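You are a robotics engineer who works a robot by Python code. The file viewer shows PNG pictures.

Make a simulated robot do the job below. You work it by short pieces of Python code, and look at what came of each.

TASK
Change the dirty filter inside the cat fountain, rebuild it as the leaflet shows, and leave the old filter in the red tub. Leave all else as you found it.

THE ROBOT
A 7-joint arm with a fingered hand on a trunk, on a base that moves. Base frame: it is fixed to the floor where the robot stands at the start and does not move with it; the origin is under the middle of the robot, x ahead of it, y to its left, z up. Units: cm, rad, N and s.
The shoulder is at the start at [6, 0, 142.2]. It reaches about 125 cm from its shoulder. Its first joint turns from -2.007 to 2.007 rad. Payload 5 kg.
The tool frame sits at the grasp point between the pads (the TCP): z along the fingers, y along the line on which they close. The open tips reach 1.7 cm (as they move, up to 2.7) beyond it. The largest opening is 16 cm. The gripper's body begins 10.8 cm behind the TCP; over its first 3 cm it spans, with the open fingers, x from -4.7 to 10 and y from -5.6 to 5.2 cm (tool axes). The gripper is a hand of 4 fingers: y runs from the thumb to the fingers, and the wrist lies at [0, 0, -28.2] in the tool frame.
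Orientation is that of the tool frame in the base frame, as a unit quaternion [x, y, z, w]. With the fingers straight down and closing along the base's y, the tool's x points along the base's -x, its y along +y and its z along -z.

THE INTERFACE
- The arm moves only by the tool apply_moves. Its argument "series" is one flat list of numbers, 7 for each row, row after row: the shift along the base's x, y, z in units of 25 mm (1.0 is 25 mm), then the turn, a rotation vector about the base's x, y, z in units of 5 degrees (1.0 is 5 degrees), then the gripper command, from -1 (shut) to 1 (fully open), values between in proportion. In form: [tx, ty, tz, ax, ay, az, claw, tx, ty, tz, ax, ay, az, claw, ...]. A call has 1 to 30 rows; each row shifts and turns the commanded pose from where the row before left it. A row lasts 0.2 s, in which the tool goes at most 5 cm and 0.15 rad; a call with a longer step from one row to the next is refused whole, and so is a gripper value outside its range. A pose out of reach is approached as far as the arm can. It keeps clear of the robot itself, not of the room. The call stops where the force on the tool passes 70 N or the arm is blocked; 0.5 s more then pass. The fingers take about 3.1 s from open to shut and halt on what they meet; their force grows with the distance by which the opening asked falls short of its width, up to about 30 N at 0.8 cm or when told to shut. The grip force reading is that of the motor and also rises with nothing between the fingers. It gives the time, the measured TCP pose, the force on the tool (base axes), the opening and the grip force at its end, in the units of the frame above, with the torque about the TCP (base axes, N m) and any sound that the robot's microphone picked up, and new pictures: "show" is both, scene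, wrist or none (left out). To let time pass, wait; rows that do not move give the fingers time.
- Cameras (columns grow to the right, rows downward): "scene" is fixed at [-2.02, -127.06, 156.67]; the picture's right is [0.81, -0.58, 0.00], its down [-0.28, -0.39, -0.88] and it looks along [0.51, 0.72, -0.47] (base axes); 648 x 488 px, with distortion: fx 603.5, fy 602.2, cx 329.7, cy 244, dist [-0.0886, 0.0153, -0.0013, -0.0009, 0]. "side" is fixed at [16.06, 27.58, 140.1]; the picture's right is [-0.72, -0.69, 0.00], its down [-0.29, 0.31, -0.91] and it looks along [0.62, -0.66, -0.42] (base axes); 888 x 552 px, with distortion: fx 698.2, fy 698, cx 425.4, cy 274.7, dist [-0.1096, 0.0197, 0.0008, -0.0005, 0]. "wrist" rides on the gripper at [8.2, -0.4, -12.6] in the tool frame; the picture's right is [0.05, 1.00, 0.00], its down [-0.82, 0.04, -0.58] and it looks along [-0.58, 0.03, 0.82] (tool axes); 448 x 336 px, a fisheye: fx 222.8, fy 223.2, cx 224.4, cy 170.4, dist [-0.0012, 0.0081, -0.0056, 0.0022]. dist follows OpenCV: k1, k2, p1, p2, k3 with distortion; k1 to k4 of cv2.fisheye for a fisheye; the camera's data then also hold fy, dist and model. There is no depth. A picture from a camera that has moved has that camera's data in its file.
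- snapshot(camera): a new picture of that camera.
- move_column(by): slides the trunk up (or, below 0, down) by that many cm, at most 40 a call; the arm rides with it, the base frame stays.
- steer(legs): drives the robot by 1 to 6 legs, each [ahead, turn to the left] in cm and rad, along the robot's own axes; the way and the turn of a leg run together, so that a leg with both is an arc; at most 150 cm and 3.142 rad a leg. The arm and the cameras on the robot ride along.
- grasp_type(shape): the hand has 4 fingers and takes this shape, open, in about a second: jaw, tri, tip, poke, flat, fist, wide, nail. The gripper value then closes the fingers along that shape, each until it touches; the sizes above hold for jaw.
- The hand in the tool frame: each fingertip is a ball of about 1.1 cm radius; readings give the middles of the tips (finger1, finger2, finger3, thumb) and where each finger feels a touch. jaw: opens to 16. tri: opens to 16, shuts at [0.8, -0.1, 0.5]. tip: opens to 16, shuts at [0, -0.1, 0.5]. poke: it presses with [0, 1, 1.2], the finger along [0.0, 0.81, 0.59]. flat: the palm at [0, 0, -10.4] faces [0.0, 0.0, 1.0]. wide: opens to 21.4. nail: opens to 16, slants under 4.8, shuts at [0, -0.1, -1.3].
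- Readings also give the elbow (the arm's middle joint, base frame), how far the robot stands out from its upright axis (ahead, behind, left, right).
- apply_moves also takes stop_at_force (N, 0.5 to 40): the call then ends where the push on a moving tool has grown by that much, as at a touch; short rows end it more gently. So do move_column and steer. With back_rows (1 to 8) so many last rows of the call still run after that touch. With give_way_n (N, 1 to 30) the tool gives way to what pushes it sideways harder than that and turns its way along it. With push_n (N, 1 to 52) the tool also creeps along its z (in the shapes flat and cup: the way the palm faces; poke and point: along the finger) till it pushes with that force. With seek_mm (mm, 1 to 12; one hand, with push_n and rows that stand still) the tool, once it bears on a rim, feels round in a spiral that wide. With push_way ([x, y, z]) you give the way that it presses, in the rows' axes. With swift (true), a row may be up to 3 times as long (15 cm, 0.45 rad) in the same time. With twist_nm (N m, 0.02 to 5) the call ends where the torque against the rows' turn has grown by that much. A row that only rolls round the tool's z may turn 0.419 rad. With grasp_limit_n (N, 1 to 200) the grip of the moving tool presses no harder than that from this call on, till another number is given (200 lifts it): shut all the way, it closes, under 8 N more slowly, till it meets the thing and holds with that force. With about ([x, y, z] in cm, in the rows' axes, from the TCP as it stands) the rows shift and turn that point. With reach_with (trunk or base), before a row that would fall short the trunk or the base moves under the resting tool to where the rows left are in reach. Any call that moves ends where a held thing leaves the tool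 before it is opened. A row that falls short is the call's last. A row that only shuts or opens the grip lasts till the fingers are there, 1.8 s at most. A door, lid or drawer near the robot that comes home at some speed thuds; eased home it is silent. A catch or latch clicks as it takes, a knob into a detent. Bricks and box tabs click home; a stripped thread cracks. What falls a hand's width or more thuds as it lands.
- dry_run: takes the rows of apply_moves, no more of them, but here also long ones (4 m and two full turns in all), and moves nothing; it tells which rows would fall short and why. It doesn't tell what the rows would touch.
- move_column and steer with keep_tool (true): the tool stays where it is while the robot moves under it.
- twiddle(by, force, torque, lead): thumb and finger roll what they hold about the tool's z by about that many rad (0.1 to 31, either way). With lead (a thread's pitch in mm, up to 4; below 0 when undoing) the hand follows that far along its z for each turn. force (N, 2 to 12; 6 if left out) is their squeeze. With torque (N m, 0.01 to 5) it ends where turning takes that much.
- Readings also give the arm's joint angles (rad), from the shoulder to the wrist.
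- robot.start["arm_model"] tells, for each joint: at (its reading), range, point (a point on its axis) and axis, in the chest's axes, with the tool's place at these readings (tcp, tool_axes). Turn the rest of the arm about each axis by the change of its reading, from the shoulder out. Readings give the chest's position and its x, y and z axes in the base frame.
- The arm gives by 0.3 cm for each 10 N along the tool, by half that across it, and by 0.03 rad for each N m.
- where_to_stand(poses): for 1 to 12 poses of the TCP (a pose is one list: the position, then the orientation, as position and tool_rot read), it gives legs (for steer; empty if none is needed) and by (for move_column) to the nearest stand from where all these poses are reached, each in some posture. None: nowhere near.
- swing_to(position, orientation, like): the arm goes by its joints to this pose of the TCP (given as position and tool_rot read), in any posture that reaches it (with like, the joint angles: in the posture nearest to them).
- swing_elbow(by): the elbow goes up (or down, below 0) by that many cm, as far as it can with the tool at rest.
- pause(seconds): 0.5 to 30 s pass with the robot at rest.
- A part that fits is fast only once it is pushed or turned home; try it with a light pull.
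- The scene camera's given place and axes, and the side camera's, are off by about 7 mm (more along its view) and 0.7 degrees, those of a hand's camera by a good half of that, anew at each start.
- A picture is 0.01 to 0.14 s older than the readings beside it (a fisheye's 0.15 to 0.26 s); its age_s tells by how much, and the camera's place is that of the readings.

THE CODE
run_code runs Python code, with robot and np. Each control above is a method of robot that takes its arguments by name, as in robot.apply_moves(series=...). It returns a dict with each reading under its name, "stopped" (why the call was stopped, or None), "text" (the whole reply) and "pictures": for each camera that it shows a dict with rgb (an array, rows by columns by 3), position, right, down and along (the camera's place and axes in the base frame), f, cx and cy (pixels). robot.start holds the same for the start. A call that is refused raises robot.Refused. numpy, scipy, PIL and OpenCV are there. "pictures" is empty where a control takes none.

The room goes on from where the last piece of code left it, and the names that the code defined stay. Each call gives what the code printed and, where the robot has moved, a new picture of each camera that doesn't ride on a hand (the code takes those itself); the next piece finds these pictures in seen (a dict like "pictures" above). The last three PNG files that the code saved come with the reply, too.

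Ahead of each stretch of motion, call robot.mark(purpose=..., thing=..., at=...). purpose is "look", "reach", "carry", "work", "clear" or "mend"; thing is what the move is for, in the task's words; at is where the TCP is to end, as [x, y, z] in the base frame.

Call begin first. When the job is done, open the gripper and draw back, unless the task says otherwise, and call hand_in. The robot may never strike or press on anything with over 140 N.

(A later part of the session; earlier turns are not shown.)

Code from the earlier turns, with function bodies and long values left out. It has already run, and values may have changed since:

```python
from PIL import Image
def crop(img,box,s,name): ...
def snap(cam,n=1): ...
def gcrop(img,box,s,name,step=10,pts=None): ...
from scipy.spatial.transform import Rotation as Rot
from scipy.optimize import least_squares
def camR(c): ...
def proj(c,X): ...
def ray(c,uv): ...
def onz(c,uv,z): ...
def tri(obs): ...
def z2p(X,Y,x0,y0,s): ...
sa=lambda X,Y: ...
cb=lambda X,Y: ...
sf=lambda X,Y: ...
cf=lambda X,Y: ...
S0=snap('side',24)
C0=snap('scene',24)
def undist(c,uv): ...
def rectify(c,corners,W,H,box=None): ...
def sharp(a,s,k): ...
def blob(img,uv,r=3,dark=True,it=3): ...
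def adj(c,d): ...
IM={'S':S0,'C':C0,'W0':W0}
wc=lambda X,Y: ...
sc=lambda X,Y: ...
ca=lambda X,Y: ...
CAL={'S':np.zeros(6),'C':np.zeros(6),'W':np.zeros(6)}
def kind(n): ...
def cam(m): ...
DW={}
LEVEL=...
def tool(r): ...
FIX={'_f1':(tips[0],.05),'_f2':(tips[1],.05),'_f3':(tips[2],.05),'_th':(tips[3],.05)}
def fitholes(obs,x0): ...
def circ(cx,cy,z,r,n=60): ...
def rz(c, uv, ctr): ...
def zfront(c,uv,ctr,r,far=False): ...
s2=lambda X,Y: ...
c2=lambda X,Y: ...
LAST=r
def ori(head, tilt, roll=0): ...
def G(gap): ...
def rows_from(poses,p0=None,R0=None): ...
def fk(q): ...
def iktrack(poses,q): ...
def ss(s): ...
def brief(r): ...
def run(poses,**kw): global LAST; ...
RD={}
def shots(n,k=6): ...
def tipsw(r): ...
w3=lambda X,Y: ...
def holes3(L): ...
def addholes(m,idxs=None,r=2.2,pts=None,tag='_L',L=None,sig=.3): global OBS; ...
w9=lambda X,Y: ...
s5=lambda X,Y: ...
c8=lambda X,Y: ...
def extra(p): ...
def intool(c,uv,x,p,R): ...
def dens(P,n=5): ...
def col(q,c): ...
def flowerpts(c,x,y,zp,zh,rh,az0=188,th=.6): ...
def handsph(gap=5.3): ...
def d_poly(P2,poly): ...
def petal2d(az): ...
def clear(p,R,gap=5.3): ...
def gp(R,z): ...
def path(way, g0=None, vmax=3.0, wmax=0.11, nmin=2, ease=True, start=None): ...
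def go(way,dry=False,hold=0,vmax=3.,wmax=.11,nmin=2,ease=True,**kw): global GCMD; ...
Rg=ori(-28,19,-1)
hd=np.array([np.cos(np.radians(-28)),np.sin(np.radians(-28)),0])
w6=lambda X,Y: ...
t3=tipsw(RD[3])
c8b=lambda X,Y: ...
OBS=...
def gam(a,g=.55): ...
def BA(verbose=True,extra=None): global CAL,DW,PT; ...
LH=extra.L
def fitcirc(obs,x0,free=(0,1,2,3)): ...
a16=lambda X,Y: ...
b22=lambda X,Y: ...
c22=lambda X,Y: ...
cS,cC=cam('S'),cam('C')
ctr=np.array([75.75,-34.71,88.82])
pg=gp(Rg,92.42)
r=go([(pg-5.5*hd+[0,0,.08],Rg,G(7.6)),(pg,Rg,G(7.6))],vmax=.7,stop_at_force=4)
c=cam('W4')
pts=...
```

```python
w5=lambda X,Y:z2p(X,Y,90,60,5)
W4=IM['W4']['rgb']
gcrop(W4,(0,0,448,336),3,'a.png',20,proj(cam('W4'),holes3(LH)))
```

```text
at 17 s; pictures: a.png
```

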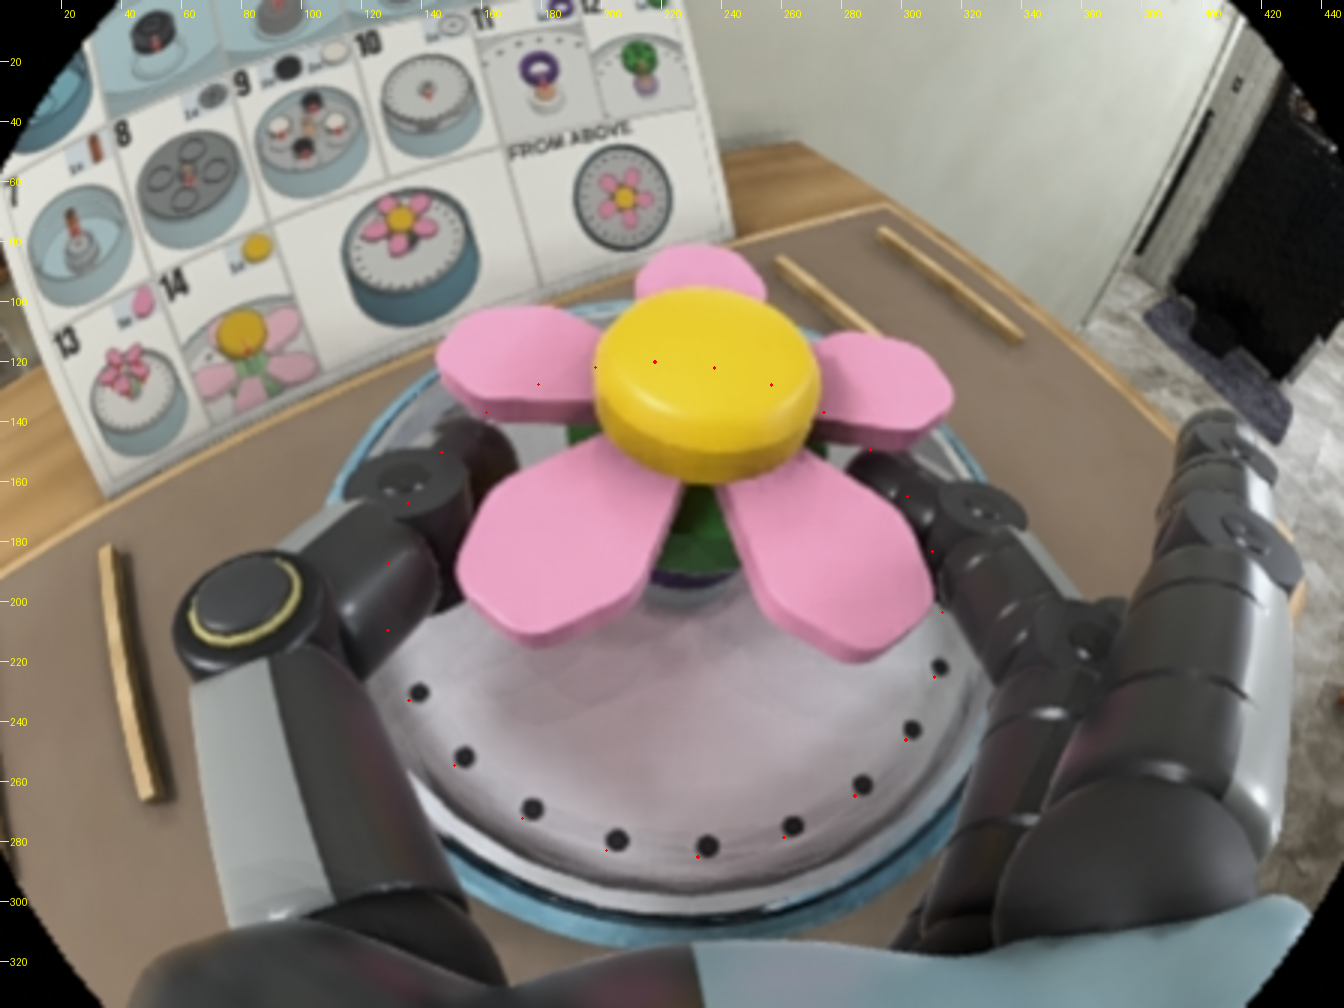

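```python
addholes('W4',pts=[blob(W4,w3(*q),5) for q in [(419,692),(464,757),(532,808),(617,839),(707,845),(793,825),(862,784),(912,729),(939,667)]])
OBS+=[('W4','railR_f',w3(1018,333),.8),('W4','railR_b',w3(884,231),.8),('W4','frBR',w3(886,206),.8),('W4','railR2_b',w3(782,261),.8),('W4','railL2_f',w3(150,790),1.2)]
BA(False,extra); extra(PT); LH=extra.L; print(LH,CAL,DW)
def truetool(m,rd):
    # tool pose implied by the solved camera pose
    p,R=tool(rd); c0=adj(IM[m],CAL['W']); c1=cam(m)
    D=camR(c1).T@camR(c0)
    return c1['position']+D@(p-c0['position']), D@R
for n in (2,3,4):
    p,R=truetool('W%d'%n,RD[n]); p0_,R0_=tool(RD[n]); print(n,p,p-p0_,np.degrees(Rot.from_matrix(R@R0_.T).as_rotvec()))
a16=lambda X,Y:z2p(X,Y,195,75,16)
cb_=fitcirc([(cam('W3'),[a16(230,150),a16(370,245),a16(570,295),a16(800,275),a16(960,195)]),(cam('S'),[b22(100,100),b22(250,160),b22(470,180),b22(650,115)]),(cam('C'),[c2(620,437),c2(480,398),c2(760,405)]),(cam('W4'),[w5(570,443),w5(640,490),w5(730,506),w5(820,492),w5(885,450)])],[ctr[0],ctr[1],94.8,2.2]); print(cb_)
hb_=fitcirc([(cam('W3'),[a16(420,686),a16(580,708),a16(720,700)]),(cam('S'),[b22(420,548),b22(600,505),b22(750,435)]),(cam('W2'),[c22(215,350),c22(280,403),c22(915,395),c22(850,447)]),(cam('W4'),[w5(650,651),w5(710,658),w5(770,650)])],[cb_[0][0],cb_[0][1],92.5,2.65],(2,3)); print(hb_)
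print('hub bottom centre in tool frame',(hb_[0][:3]-p)@R)
```

```text
cost 46.523082852280616 422
[ 75.743 -34.75   88.815   7.818  -0.119] {'S': array([ 0.347, -0.271,  0.004,  0.001,  0.004, -0.001]), 'C': array([-0.092, -0.06 , -0.272, -0.002,  0.007, -0.004]), 'W': array([-0.29 , -0.102,  0.182, -0.011,  0.008, -0.011])} {'W0': array([-0.007, -0.032,  0.016,  0.005, -0.   ,  0.001]), 'W2': array([-0.001, -0.042,  0.033, -0.009,  0.004, -0.011]), 'W3': array([ 0.084, -0.004,  0.024,  0.001, -0.   ,  0.   ]), 'W4': array([-0.097,  0.085, -0.081, -0.002, -0.001,  0.003])}
2 [ 54.034 -37.87   98.471] [-0.026 -0.06  -0.079] [-0.674  0.411  0.288]
3 [ 68.624 -30.983  93.299] [-0.006 -0.083 -0.001] [-0.002 -0.077  0.002]
4 [ 75.189 -34.218  92.733] [-0.071  0.162 -0.007] [ 0.174  0.01  -0.098]
(array([ 75.786, -34.731,  94.811,   2.25 ]), array([ 0.8,  0. , -0.3,  0.3,  0.1,  0.2, -0. , -0.6,  0. , -0.5, -0. ,  0. , -0.3, -0.4,  0.3,  0.4, -0.3]))
(array([ 75.786, -34.731,  92.507,   2.797]), array([ 0.1, -0. , -0.1, -0.5,  0.3,  0.3,  0.5,  0.3,  0.1, -0.3, -0.4, -0.1,  0.3]))
hub bottom centre in tool frame [0.037 0.173 0.8  ]
at 17 s; pictures: none, as the robot has not moved
```

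```python
p,R=tool(LAST); q=p+R@np.array([.04,.17,.3])
ps=[(p+(q-p)*.6,R,G(7.0)),(q,R,G(6.4)),(q,R,-1.),(q,R,-1.)]
r=run(ps,grasp_limit_n=20); GCMD=-1.; print(r['text'])
shots(5)
gcrop(IM['W5']['rgb'],(90,60,360,250),5,'a.png',10,proj(cam('W5'),tipsw(r)))
```

```text
stopped : None | t : 18.8 | position : [75.58, -34.81, 92.64] | tool_rot : [0.793, -0.186, 0.562, 0.146] | wrist_force : [0.2, -1.6, 0.9] | mean force : [0.89, -1.41, 0.9] | torque : [-0.25, 0.18, 0.0] | finger_gap : 2.95 | grasp_force : 19.8 | fingertips : [[3.01, 10.33, 0.11], [-0.01, 1.16, 0.12], [-3.03, 10.76, -0.18], [0.03, -2.34, 0.18]] | touch : [None, [-0.02, 0.71, -0.13], [-3.62, 9.67, -1.07], [-0.1, -1.37, -0.09]] | joint angles : [1.276, 1.773, 0.85, 1.829, -0.339, -1.136, 0.508] | joints allow a turn about the tool's z of : [0.349, -5.76] | chest position : [0.02, 0.02, 142.66] | heard : pop, pop | 
  err to goal [ 0.137 -0.141 -0.043] [-0.214 -0.041  0.289]
t: 18.8
position: [75.58, -34.81, 92.64]
tool_rot: [0.793, -0.186, 0.562, 0.146]
wrist_force: [0.2, -1.6, 0.9]
mean force: [0.89, -1.41, 0.9]
torque: [-0.25, 0.18, 0.0]
finger_gap: 2.95
grasp_force: 19.8
shape: tip
fingertips: [[3.01, 10.33, 0.11], [-0.01, 1.16, 0.12], [-3.03, 10.76, -0.18], [0.03, -2.34, 0.18]]
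touch: [-, [-0.02, 0.71, -0.13], [-3.62, 9.67, -1.07], [-0.1, -1.37, -0.09]]
joint angles: [1.276, 1.773, 0.85, 1.829, -0.339, -1.136, 0.508]
elbow: [23.03, -45.58, 129.86]
joints allow a turn about the tool's z of: [0.349, -5.76]
trunk travel left (down, up): [-78.1, 20.9]
robot x, y, heading: [-0.21, 0.1, -0.005]
stands out: [78.8, 31.0, 35.0, 53.6]
chest position: [0.02, 0.02, 142.66]
chest axes: [[1.0, 0.0, -0.0001], [0.0, 1.0, 0.0002], [0.0001, -0.0002, 1.0]]
heard: pop, pop
at 19 s; pictures: scene, side, a.png
```

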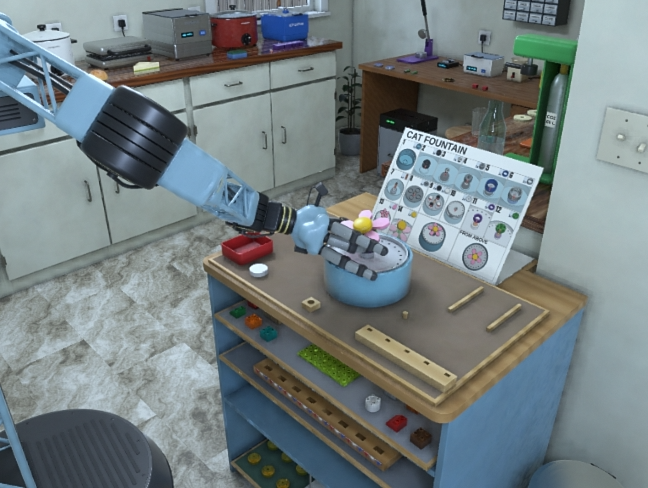

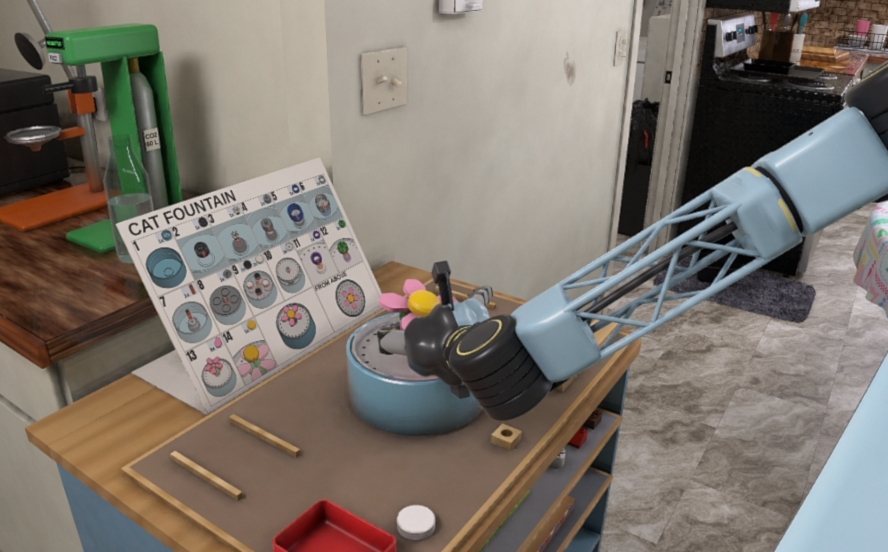

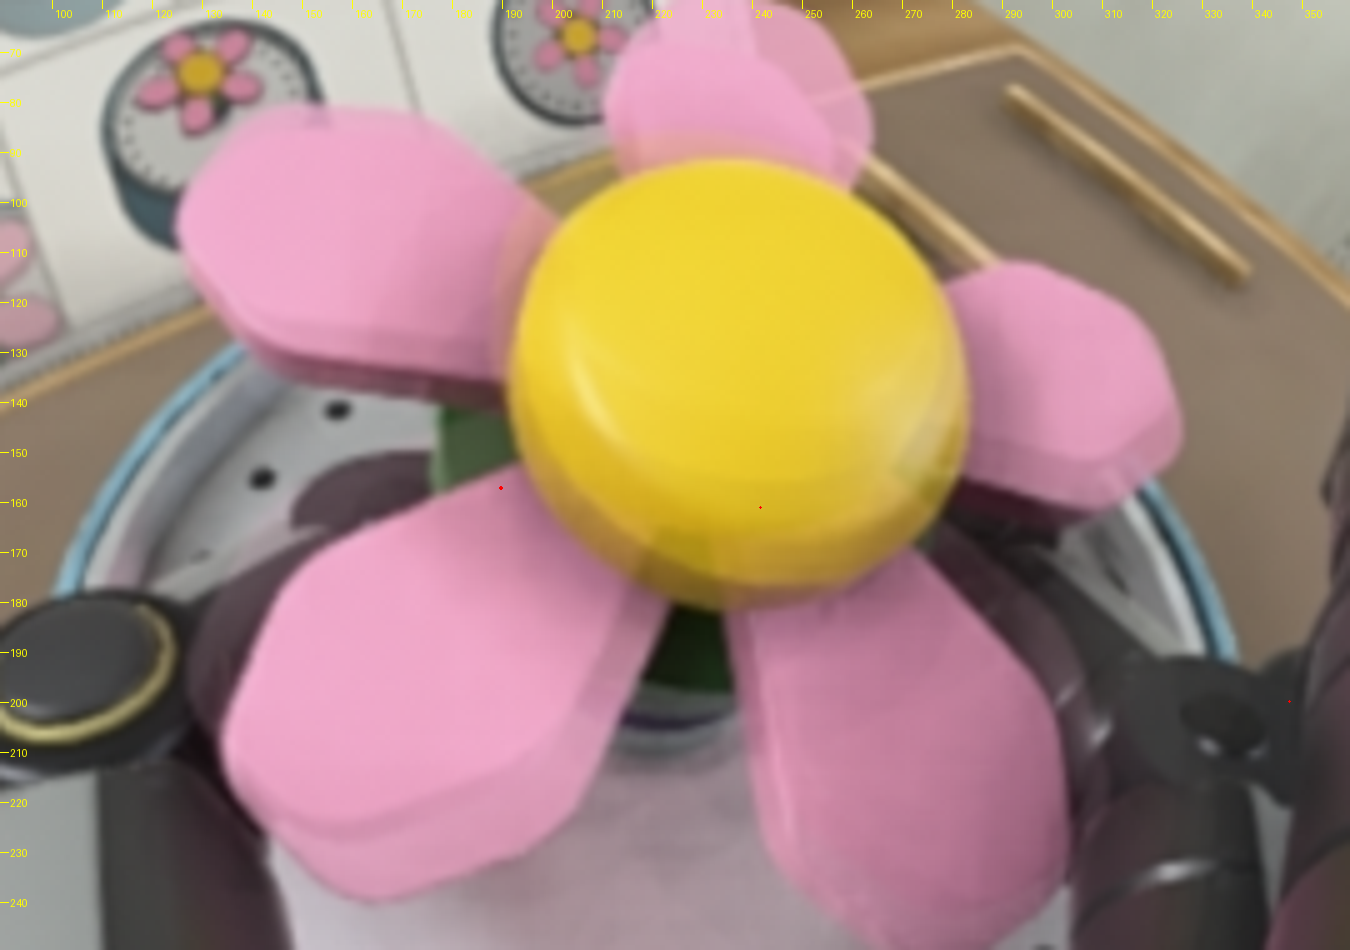

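```python
A=snap('wrist',1); B=snap('wrist',1); print(np.abs(A['rgb'].astype(float)-B['rgb']).mean())
shots(6,4)
gcrop(IM['W6']['rgb'],(0,0,448,336),3,'a.png',20)
gcrop(IM['C6']['rgb'],(300,195,420,310),10,'c.png',10,proj(cam('C'),tipsw(LAST)))
gcrop(IM['S6']['rgb'],(340,260,520,400),7,'b.png',10,proj(cam('S'),tipsw(LAST)))
```

```text
17.399037609835602
at 19 s; pictures: a.png, c.png, b.png
```

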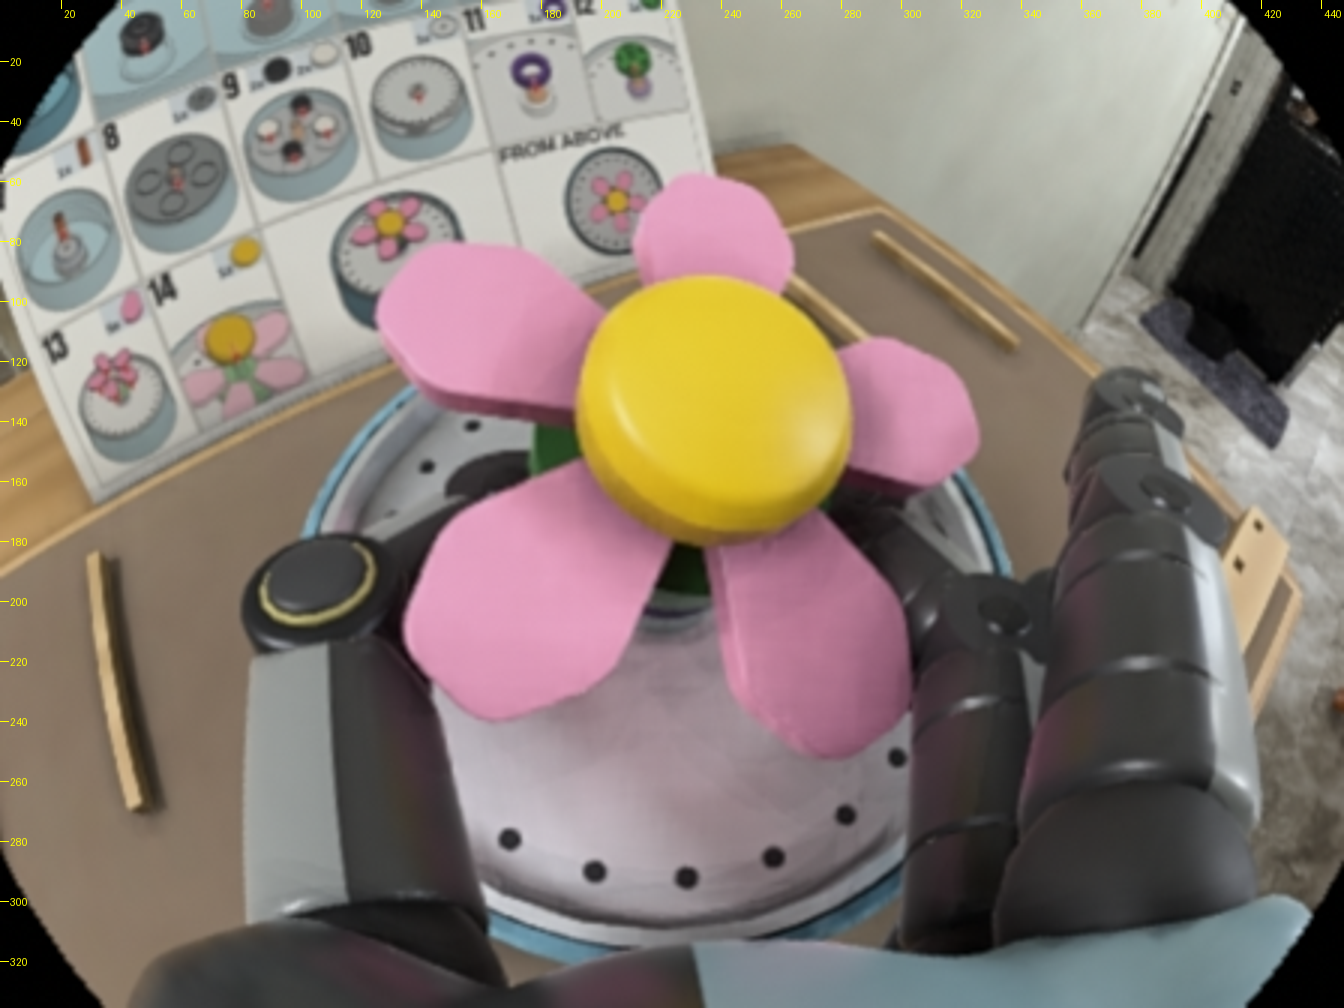

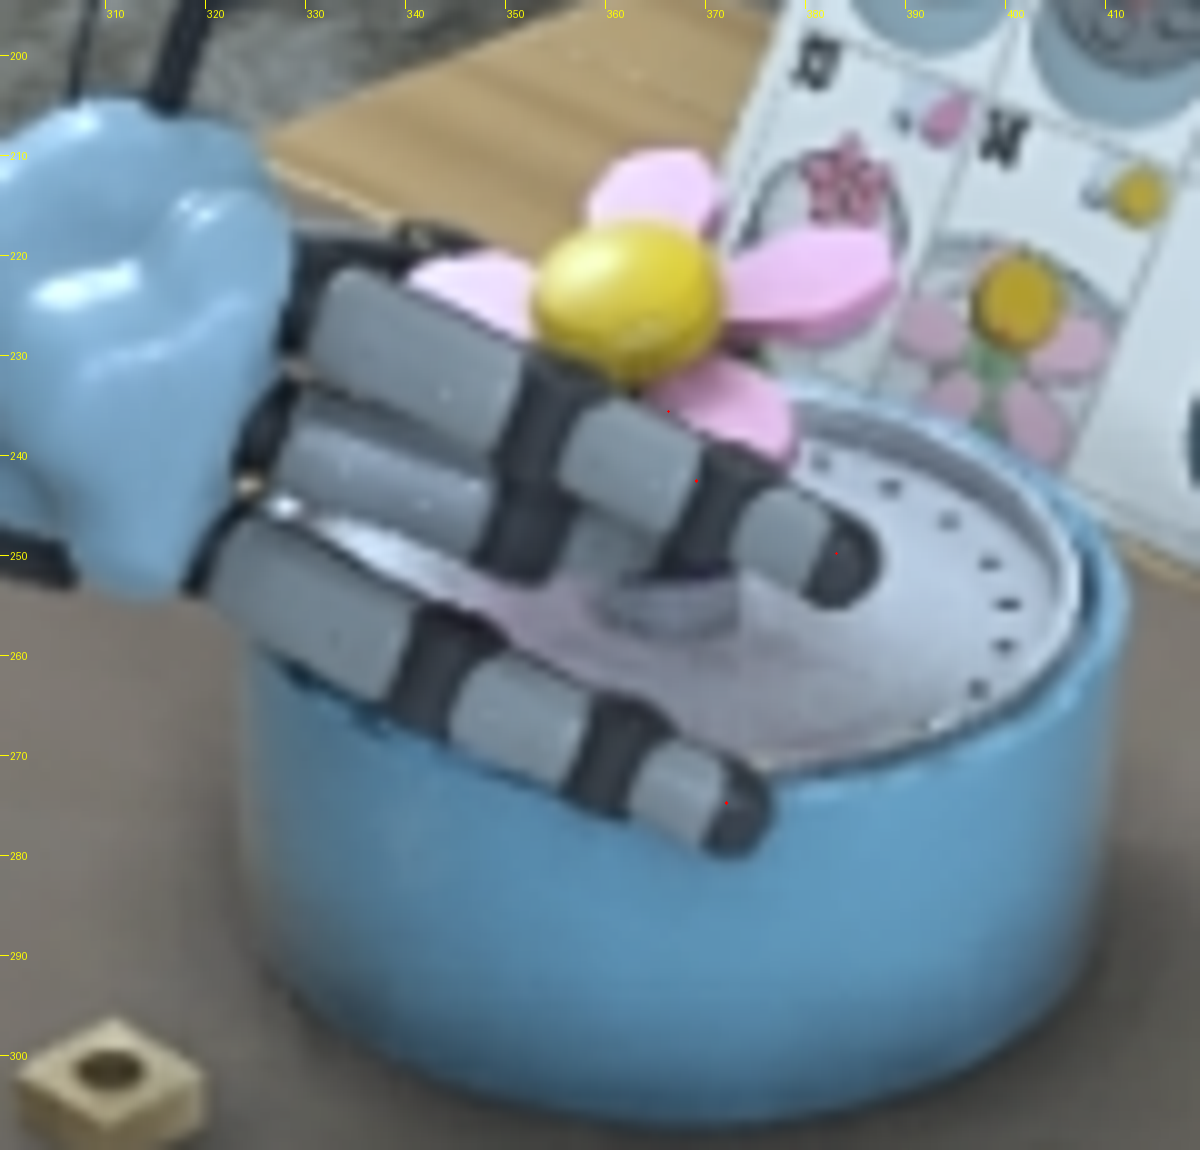

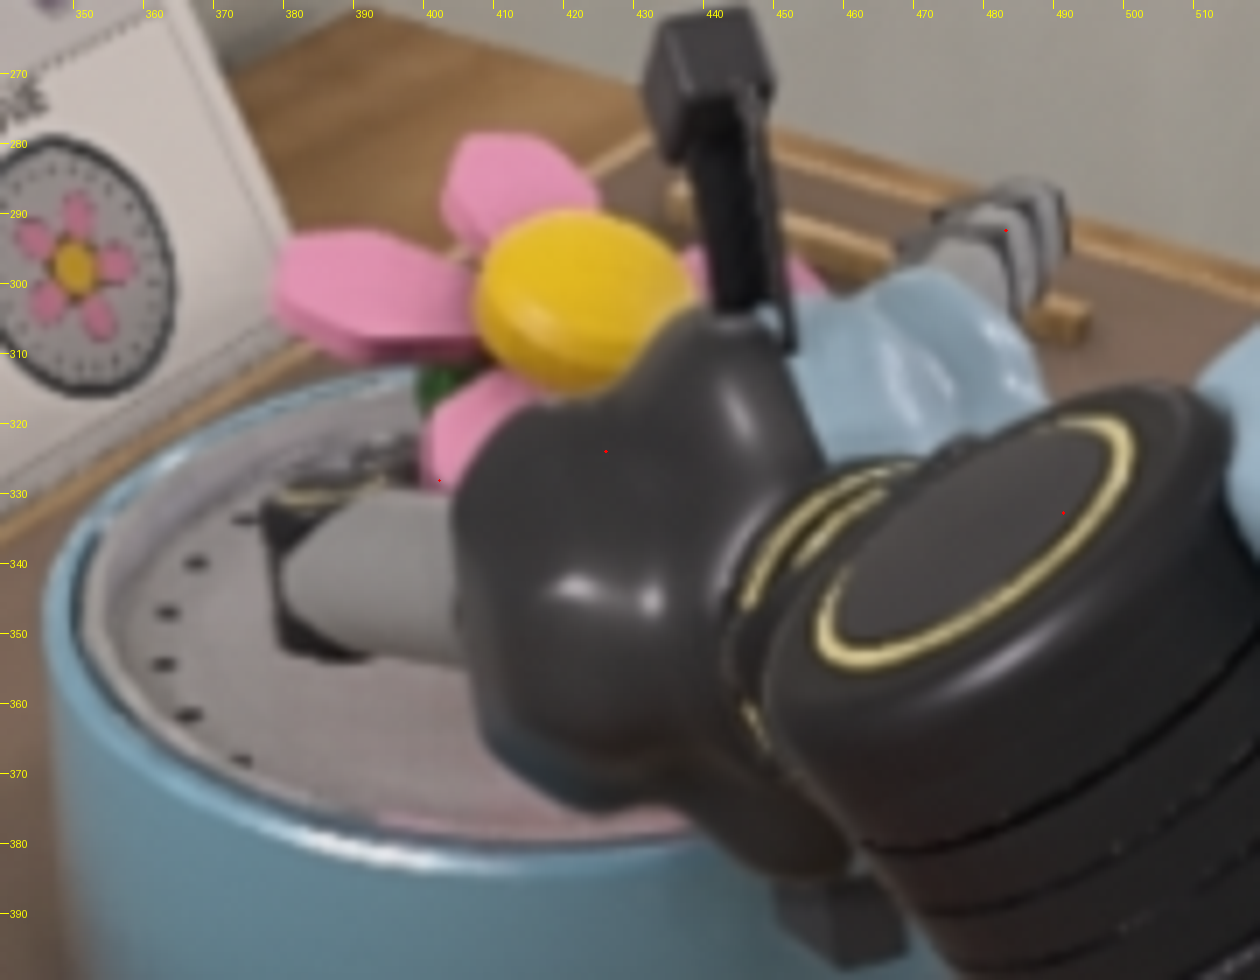

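```python
r=robot.pause(seconds=.6); LAST=r; print(r['text'])
A=snap('wrist',1); B=snap('wrist',1); print(np.abs(A['rgb'].astype(float)-B['rgb']).mean(),A['age_s'],B['age_s'])
shots(6,6)
gcrop(gam(IM['W6']['rgb'],.6),(90,50,360,330),4.5,'a.png',20,proj(cam('W6'),holes3(LH)))
im1=gcrop(gam(C0['rgb'],.7),(315,200,420,310),7,None,10); im2=gcrop(gam(IM['C6']['rgb'],.7),(315,200,420,310),7,None,10)
def side_by(ims,name):
    o=Image.new('RGB',(sum(i.width for i in ims),max(i.height for i in ims))); x=0
    for i in ims: o.paste(i,(x,0)); x+=i.width
    o.save(name)
side_by([im1,im2],'b.png')
side_by([gcrop(gam(S0['rgb'],.7),(340,270,460,440),6,None,10),gcrop(gam(IM['S6']['rgb'],.7),(340,270,460,440),6,None,10)],'c.png')
```

```text
t: 19.8
position: [75.52, -34.97, 92.67]
tool_rot: [0.794, -0.185, 0.56, 0.149]
wrist_force: [-2.0, -3.1, 1.6]
mean force: [-1.82, -2.83, 2.42]
torque: [-0.24, 0.16, 0.05]
finger_gap: 2.01
grasp_force: 19.7
shape: tip
fingertips: [[2.99, 10.46, 0.08], [-0.02, 1.25, 0.3], [-3.0, 10.53, -0.08], [-0.08, -2.13, 0.19]]
touch: [-, [0.04, 0.75, 0.05], [-3.53, 9.63, -0.52], [-0.12, -1.18, 0.12]]
joint angles: [1.276, 1.77, 0.848, 1.831, -0.337, -1.138, 0.504]
elbow: [23.29, -45.15, 129.83]
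trunk travel left (down, up): [-78.1, 20.9]
robot x, y, heading: [-0.21, 0.1, -0.005]
stands out: [78.7, 31.0, 35.0, 53.6]
chest position: [-0.02, 0.01, 142.65]
chest axes: [[1.0, -0.0001, 0.0001], [0.0001, 1.0, 0.0003], [-0.0001, -0.0003, 1.0]]
1.144154797335601 0.233 0.233
at 20 s; pictures: scene, side, a.png, b.png, c.png
```

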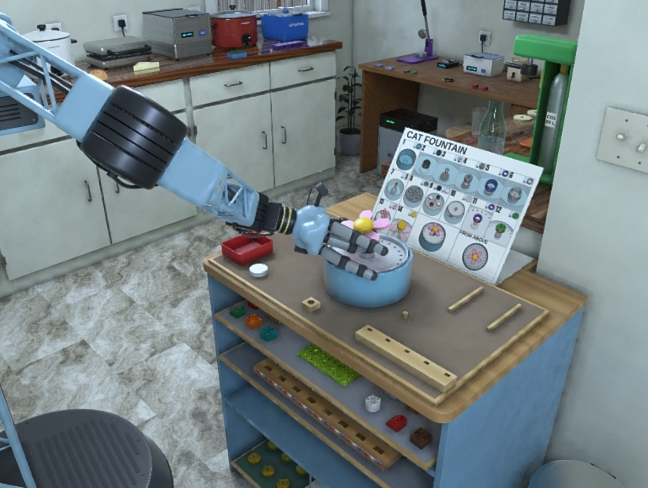

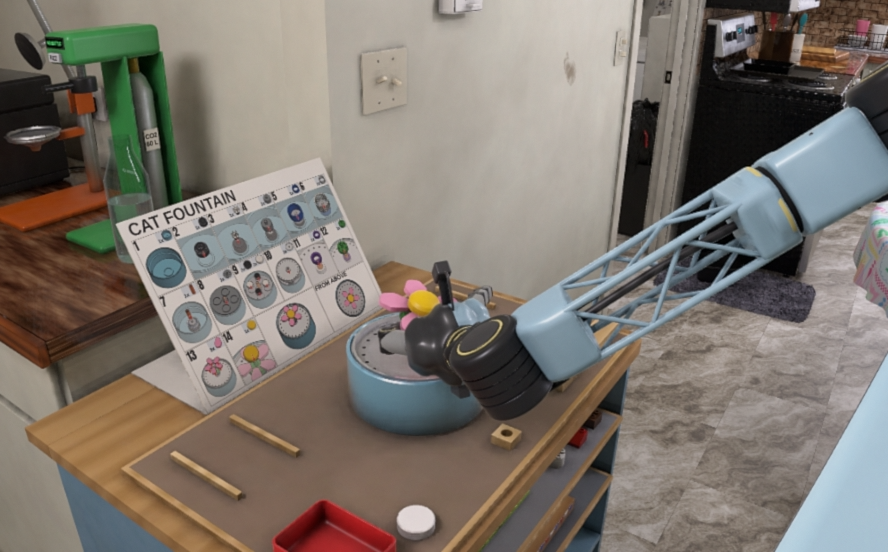

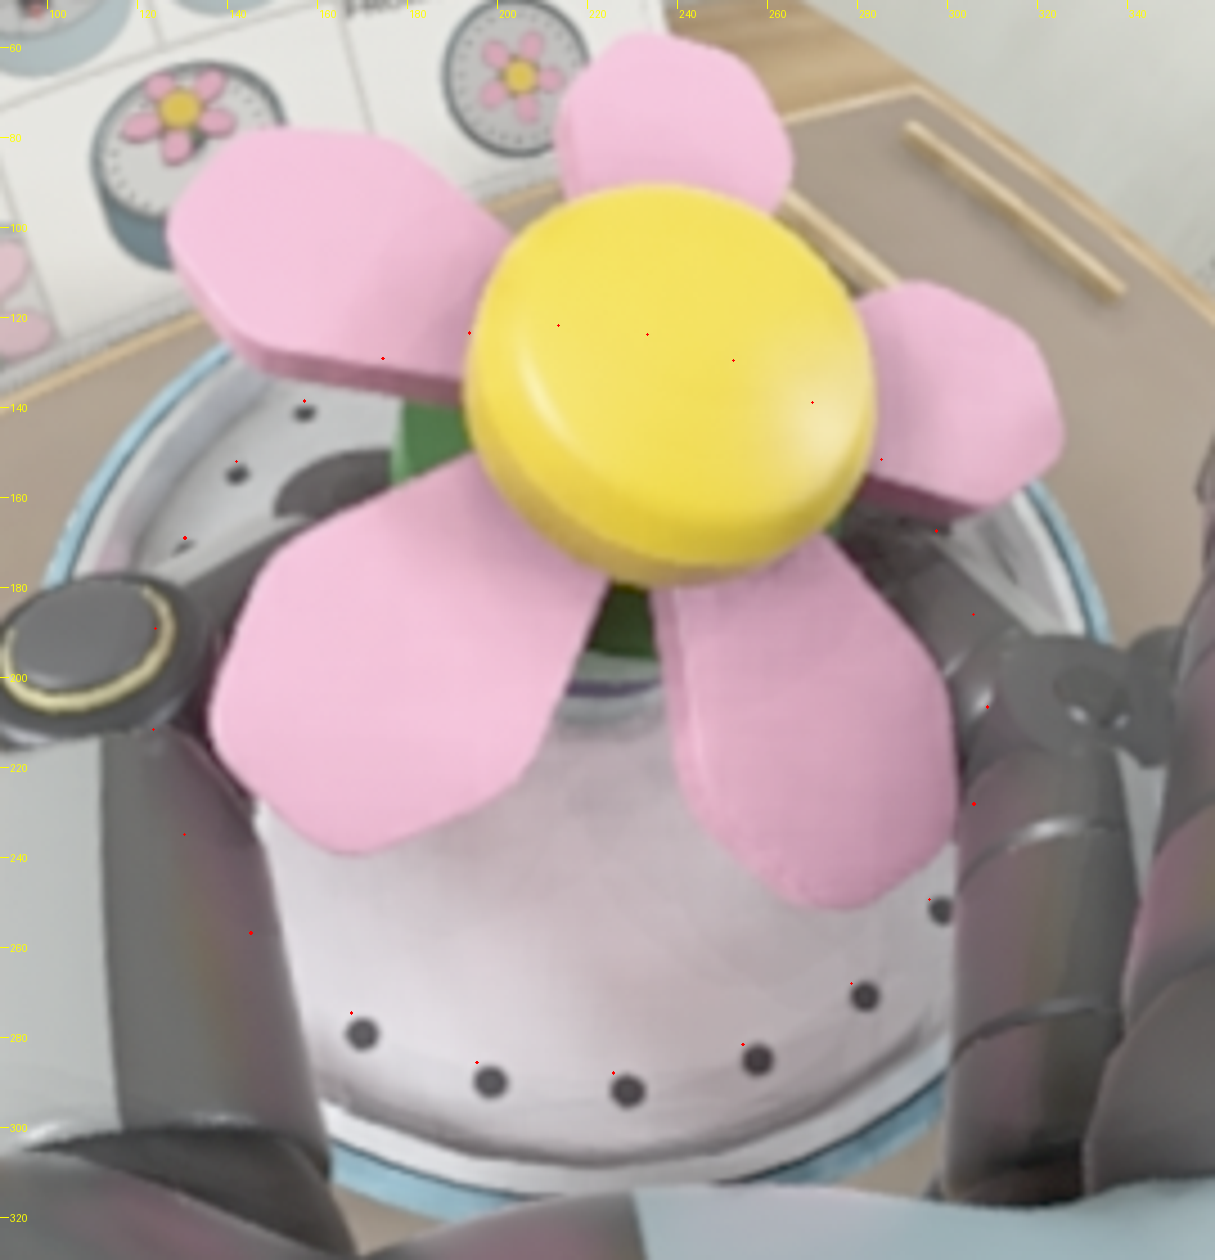

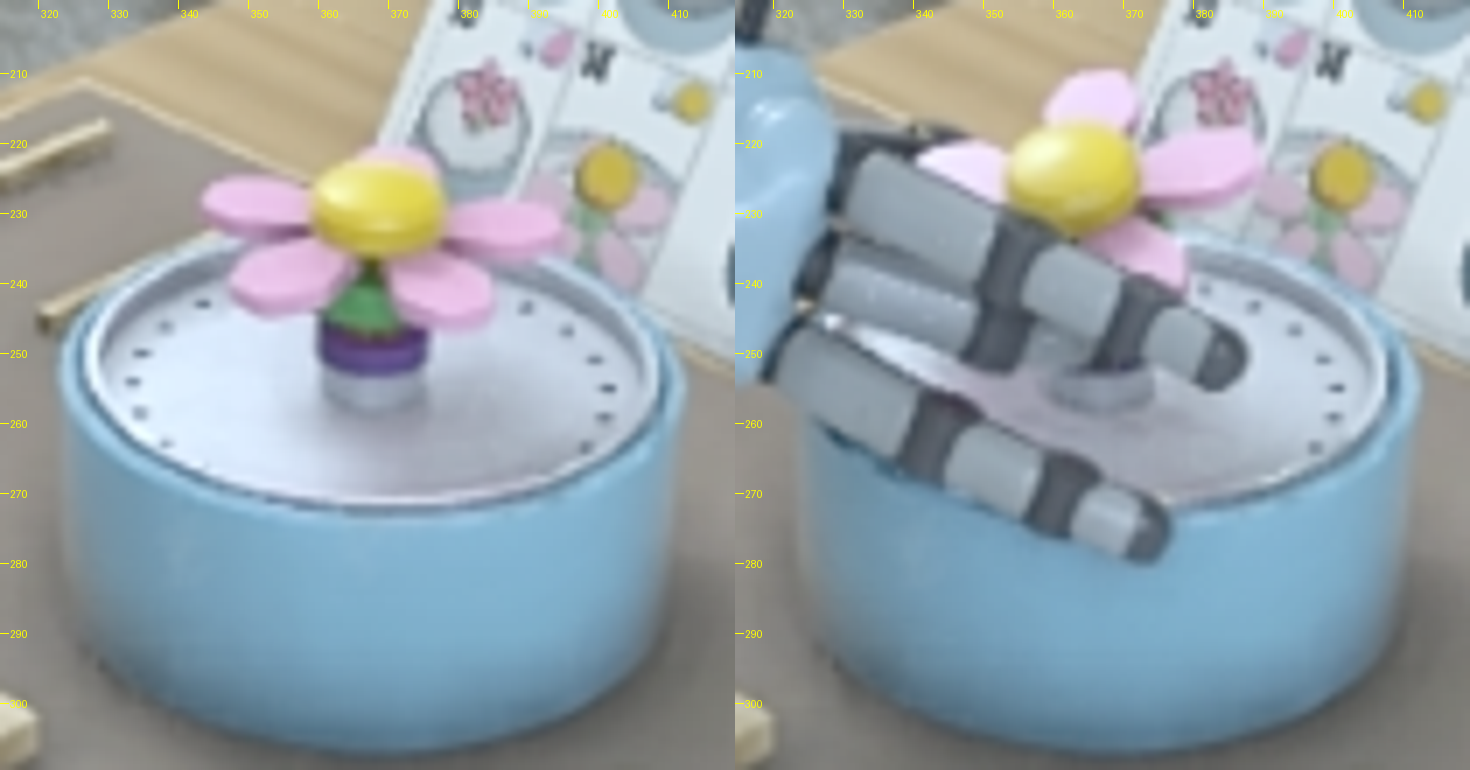

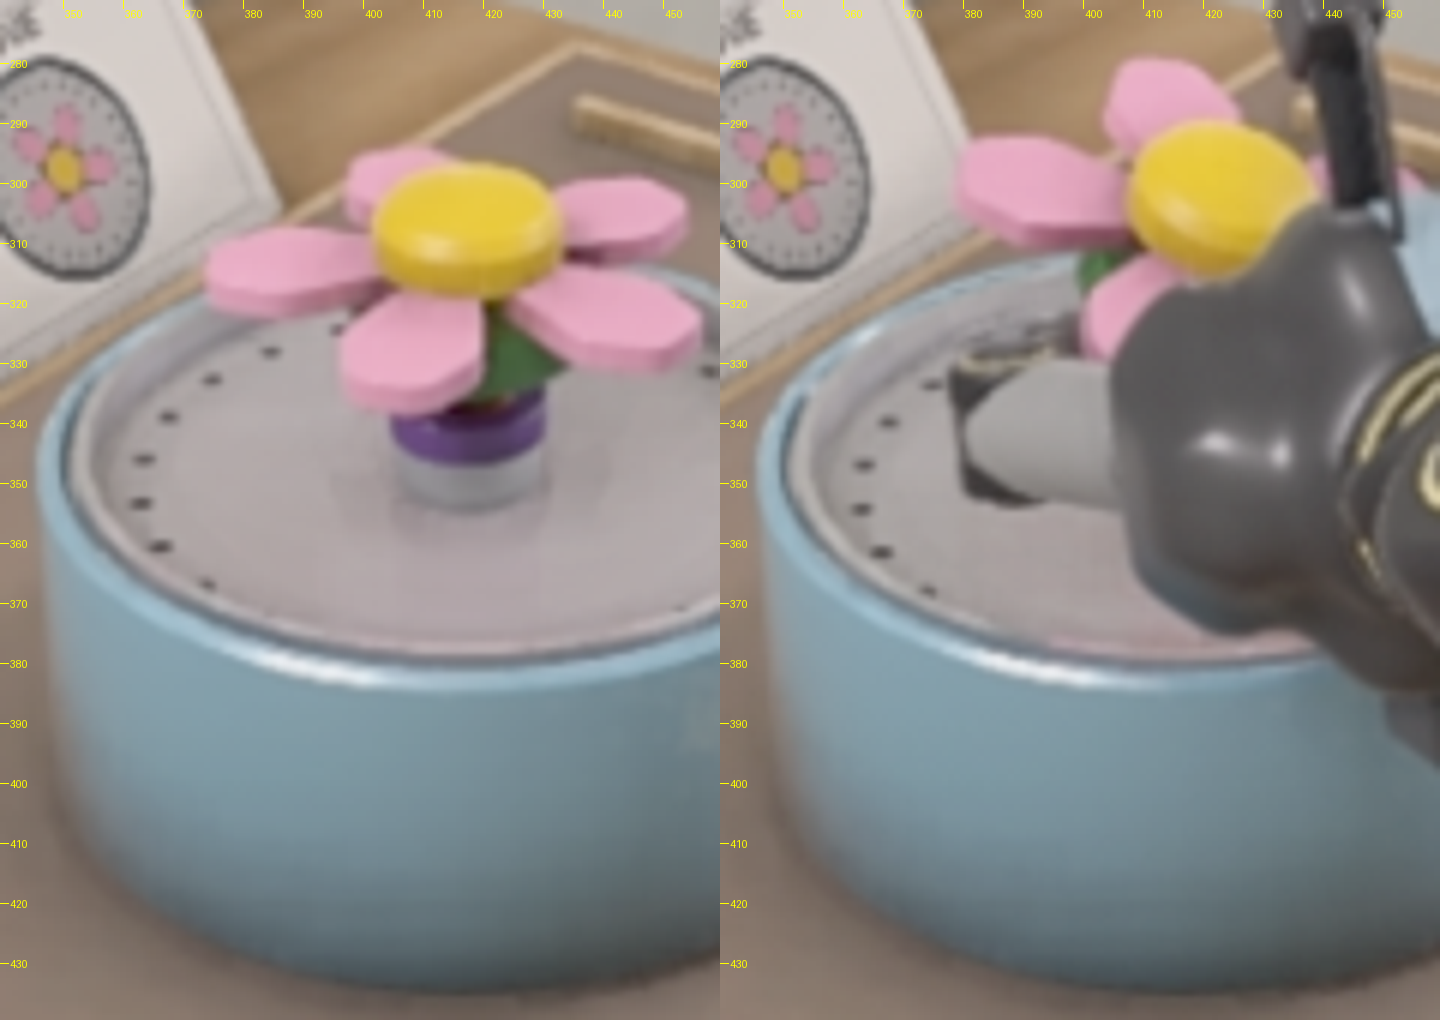

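```python
import colorsys
def pinkmask(img):
    a=img.astype(int); r,g,b=a[...,0],a[...,1],a[...,2]
    return (r-g>28)&(b-g>8)&(r>110)
# corner points of petals' top faces, picked in the pictures
w45=lambda X,Y:z2p(X,Y,90,50,4.5)
# petal template from the rest pose
cw=cam('W4')
for nm,pts in {'116':[(555,425),(365,520),(312,625),(325,695),(420,758),(590,700),(625,620)],'188':[(890,450),(1050,545),(1108,690),(1010,785),(950,780),(830,700),(795,610)]}.items():
    P=onz(cw,[w5(*q) for q in pts],94.65)-[75.786,-34.731,0]; a=np.radians(float(nm))
    print(nm,np.c_[P[:,0]*np.cos(a)+P[:,1]*np.sin(a),-P[:,0]*np.sin(a)+P[:,1]*np.cos(a)].round(2).tolist())
gcrop(gam(IM['W6']['rgb'],.5),(195,170,255,220),20,'a.png',5)
side_by([gcrop(gam(IM['C3']['rgb'],.5),(350,235,385,265),20,None,5),gcrop(gam(IM['C6']['rgb'],.5),(350,235,385,265),20,None,5)],'b.png')
```

```text
116 [[2.02, -0.9], [4.39, -1.57], [5.67, -1.02], [6.13, -0.33], [5.99, 0.85], [4.45, 1.68], [3.52, 1.37]]
188 [[2.07, 0.98], [4.12, 1.74], [5.85, 0.95], [6.0, -0.75], [5.6, -1.24], [4.24, -1.71], [3.21, -1.36]]
at 20 s; pictures: a.png, b.png
```

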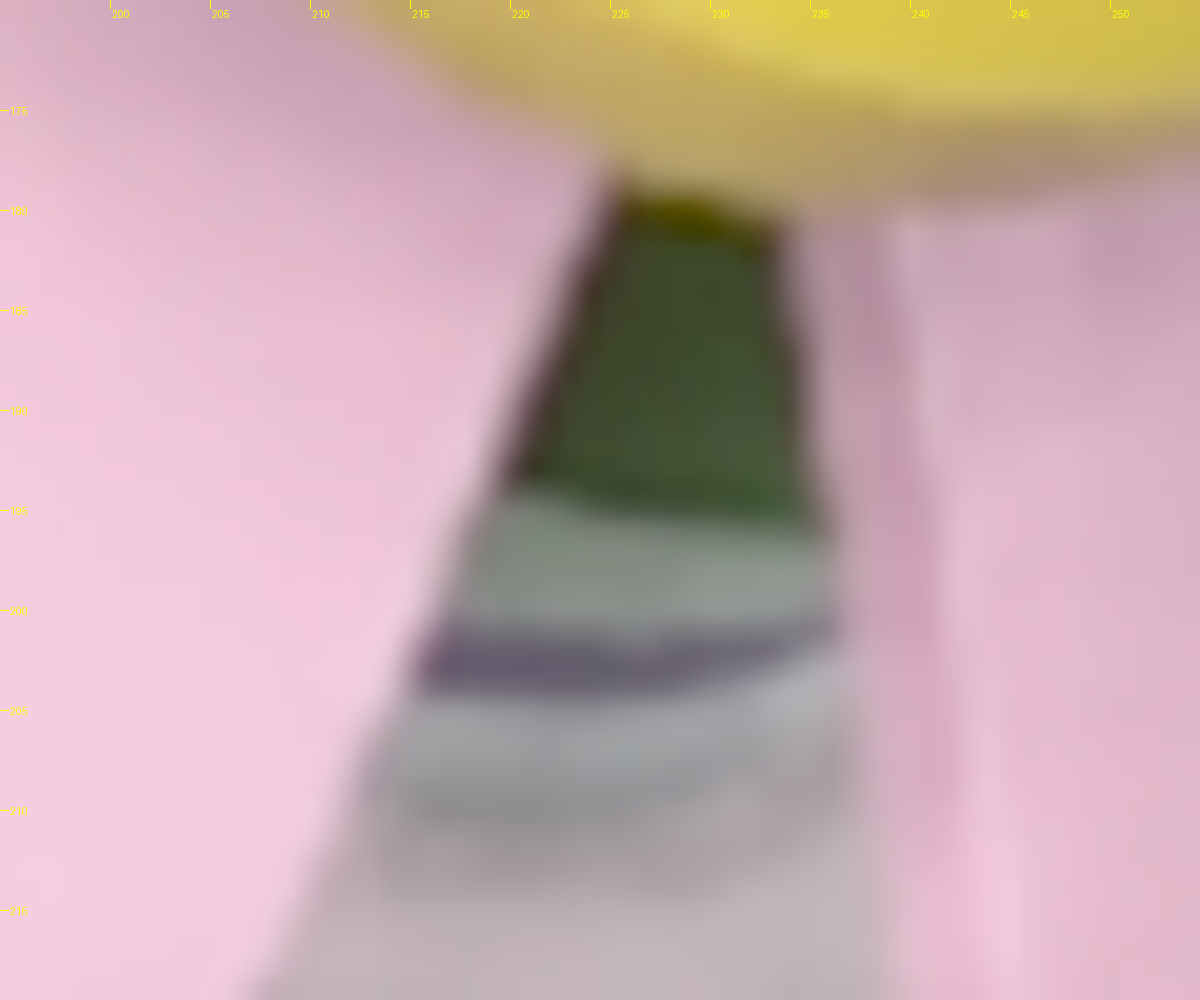

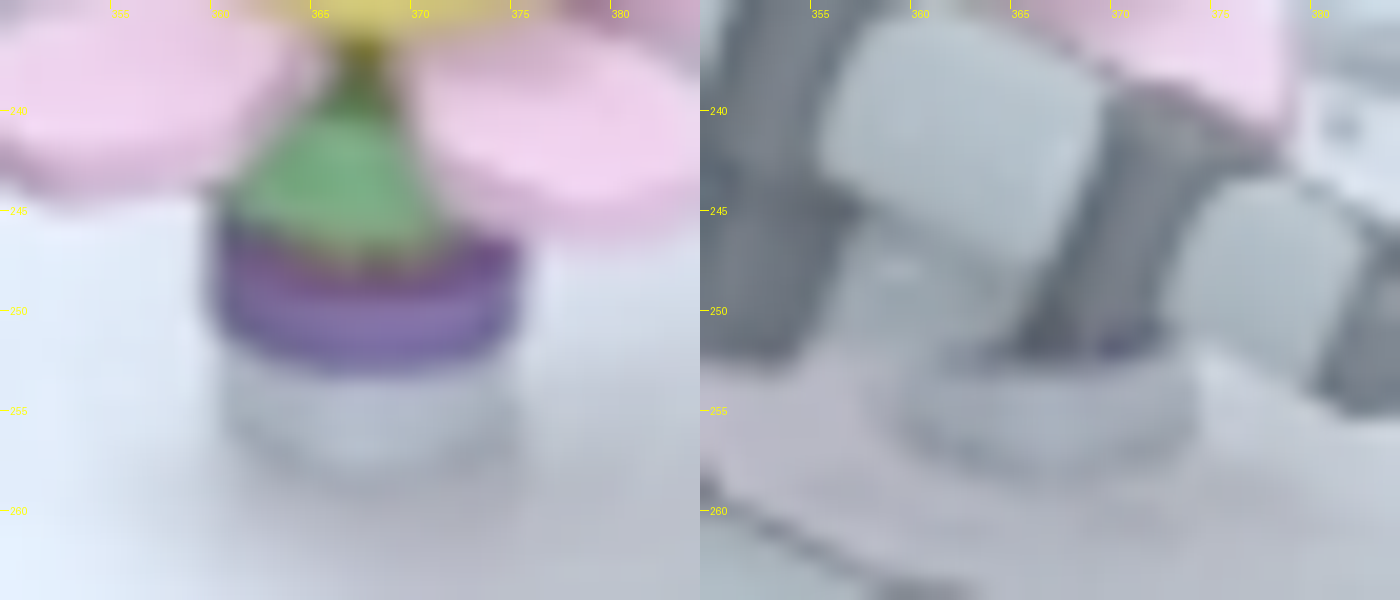

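```python
from scipy.spatial import ConvexHull
TP=np.array([(1.3,-.65),(4.3,-1.66),(5.8,-1.0),(6.12,0),(5.8,1.0),(4.3,1.66),(1.3,.65)])
def flower_parts():
    parts=[]
    for k in range(5):
        a=np.radians(72*k); P=TP@np.array([[np.cos(a),np.sin(a)],[-np.sin(a),np.cos(a)]])
        parts.append(np.r_[np.c_[P,np.full(7,2.2)],np.c_[P,np.full(7,1.55)]])   # z from hub bottom
    parts.append(np.r_[circ(0,0,2.32,2.2,36),circ(0,0,3.2,2.2,36),circ(0,0,3.55,1.8,36)])
    return parts
FP=flower_parts()
def hulld(q,uv):
    h=ConvexHull(q); return (uv@h.equations[:,:2].T+h.equations[:,2]).max(1)
def fitflower(obs,p0,R0,prior=None):
    def f(x):
        R=Rot.from_rotvec(x[3:]).as_matrix()@R0; r=[]
        for c,uv,kind_ in obs:
            ids=range(5) if kind_=='p' else [5]
            r+=list(np.min([hulld(proj(c,p0+x[:3]+FP[i]@R.T),np.array(uv)) for i in ids],0))
        return np.array(r)
    s=least_squares(f,np.zeros(6),loss='soft_l1',diff_step=None,x_scale=[1,1,1,.2,.2,.2])
    return p0+s.x[:3],Rot.from_rotvec(s.x[3:]).as_matrix()@R0,s.fun
def drawflower(c,p,R):
    o=[]
    for P in FP:
        q=proj(c,p+P@R.T); h=ConvexHull(q); o+=col(dens(q[h.vertices],4),(255,0,0))
    o+=col(proj(c,p+circ(0,0,0,2.7)@R.T),(0,255,0))
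    return o
def pnp(m,pts,uvs,sig=.5):
    f=lambda d:np.r_[((proj(adj(IM[m],CAL['W']+d),pts)-uvs)/sig).ravel(),d/np.array([.1,.1,.1,.004,.004,.004])]
    s=least_squares(f,np.zeros(6)); DW[m]=s.x; return s.x,np.abs(s.fun[:-6]).max()*sig
s6=lambda X,Y:z2p(X-720,Y,340,270,6); c7=lambda X,Y:z2p(X-735,Y,315,200,7)
obs=[(cam('W6'),[w45(*q) for q in [(168,225),(200,170),(260,128),(385,136),(470,205),(210,320),(270,372),(420,397),(558,130),(590,65),(645,33),(740,55),(792,150),(905,282),(1020,325),(1063,425),(1000,505),(955,515),(400,490),(275,555),(212,700),(270,805),(345,855),(505,790),(575,660),(665,690),(700,820),(800,905),(870,905),(955,830),(935,665),(860,570)]],'p'),
(cam('W6'),[w45(*q) for q in [(466,380),(520,238),(660,184),(815,245),(876,400),(820,535),(670,586),(530,525)]],'c'),
(cam('S'),[s6(*q) for q in [(956,180),(975,145),(1030,135),(1090,152),(1030,245),(980,222),(1105,120),(1125,62),(1190,62),(1238,115),(1082,315),(1110,278)]],'p'),
(cam('S'),[s6(*q) for q in [(1130,200),(1160,140),(1215,121),(1285,150),(1160,260),(1215,279)]],'c'),
(cam('C'),[c7(*q) for q in [(1045,105),(1065,76),(1120,69),(1141,100),(1190,132),(1245,128),(1262,170),(1200,207),(1188,255),(1165,222),(918,163),(970,141)]],'p'),
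(cam('C'),[c7(*q) for q in [(1005,175),(1030,132),(1085,121),(1130,145),(1140,180),(1105,225)]],'c')]
p,R=tool(LAST)
R0f=Rot.from_rotvec(np.radians(19)*np.cross(hd,[0,0,1])).as_matrix()@Rot.from_euler('z',188,degrees=True).as_matrix()
pf,Rf,res=fitflower(obs,np.array([75.5,-34.7,93.9]),R0f)
print(pf,Rf[:,2],np.degrees(np.arccos(Rf[2,2])),np.round(res,1))
print('in tool',(pf-p)@R,Rf[:,2]@R, 'axis at tip height',((pf-p)@R)-(Rf[:,2]@R)*((pf-p)@R)[0]/(Rf[:,2]@R)[0])
print(tipsw(LAST))
gcrop(IM['W6']['rgb'],(100,50,350,270),5,'a.png',20,drawflower(cam('W6'),pf,Rf))
side_by([gcrop(IM['S6']['rgb'],(370,270,465,350),8,None,10,drawflower(cam('S'),pf,Rf)),gcrop(IM['C6']['rgb'],(335,203,395,260),11,None,10,drawflower(cam('C'),pf,Rf))],'b.png')
```

```text
[ 75.056 -34.429  94.141] [-0.34 -0.03  0.94] 19.9758321905818 [ 1.5 -0.7 -0.4 -0.4 -0.4  0.8  0.3 -0.4 -0.4 -0.  -0.4  1.  -0.6  0.3 -0.7  0.2  0.4 -0.4  0.8 -1.6 -2.3 -2.   0.   0.4  2.5  3.3  1.4  2.3  1.5 -0.4 -1.6
  1.5  0.1  0.6  1.9  3.8  0.4  0.4 -1.2 -0.6  0.4  0.1 -0.2  0.2 -0.2  0.5  0.2 -0.6 -0.8 -0.7  0.3  0.8  0.5 -0.1  0.9 -0.2  1.3 -0.1 -0.1  0.3  0.3  0.1
 -0.9 -0.3  0.2  0.6 -0.1  0.8 -0.4  0.3 -0.7  0.8  0.4 -0.2 -0.1  0. ]
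in tool [ 1.178 -0.223 -1.11 ] [ 0.787  0.211 -0.579] axis at tip height [ 0.    -0.539 -0.243]
[[ 71.681 -44.665  95.774]
 [ 75.188 -36.21   92.589]
 [ 69.691 -43.896  90.174]
 [ 76.635 -33.154  92.469]]
at 20 s; pictures: a.png, b.png
```

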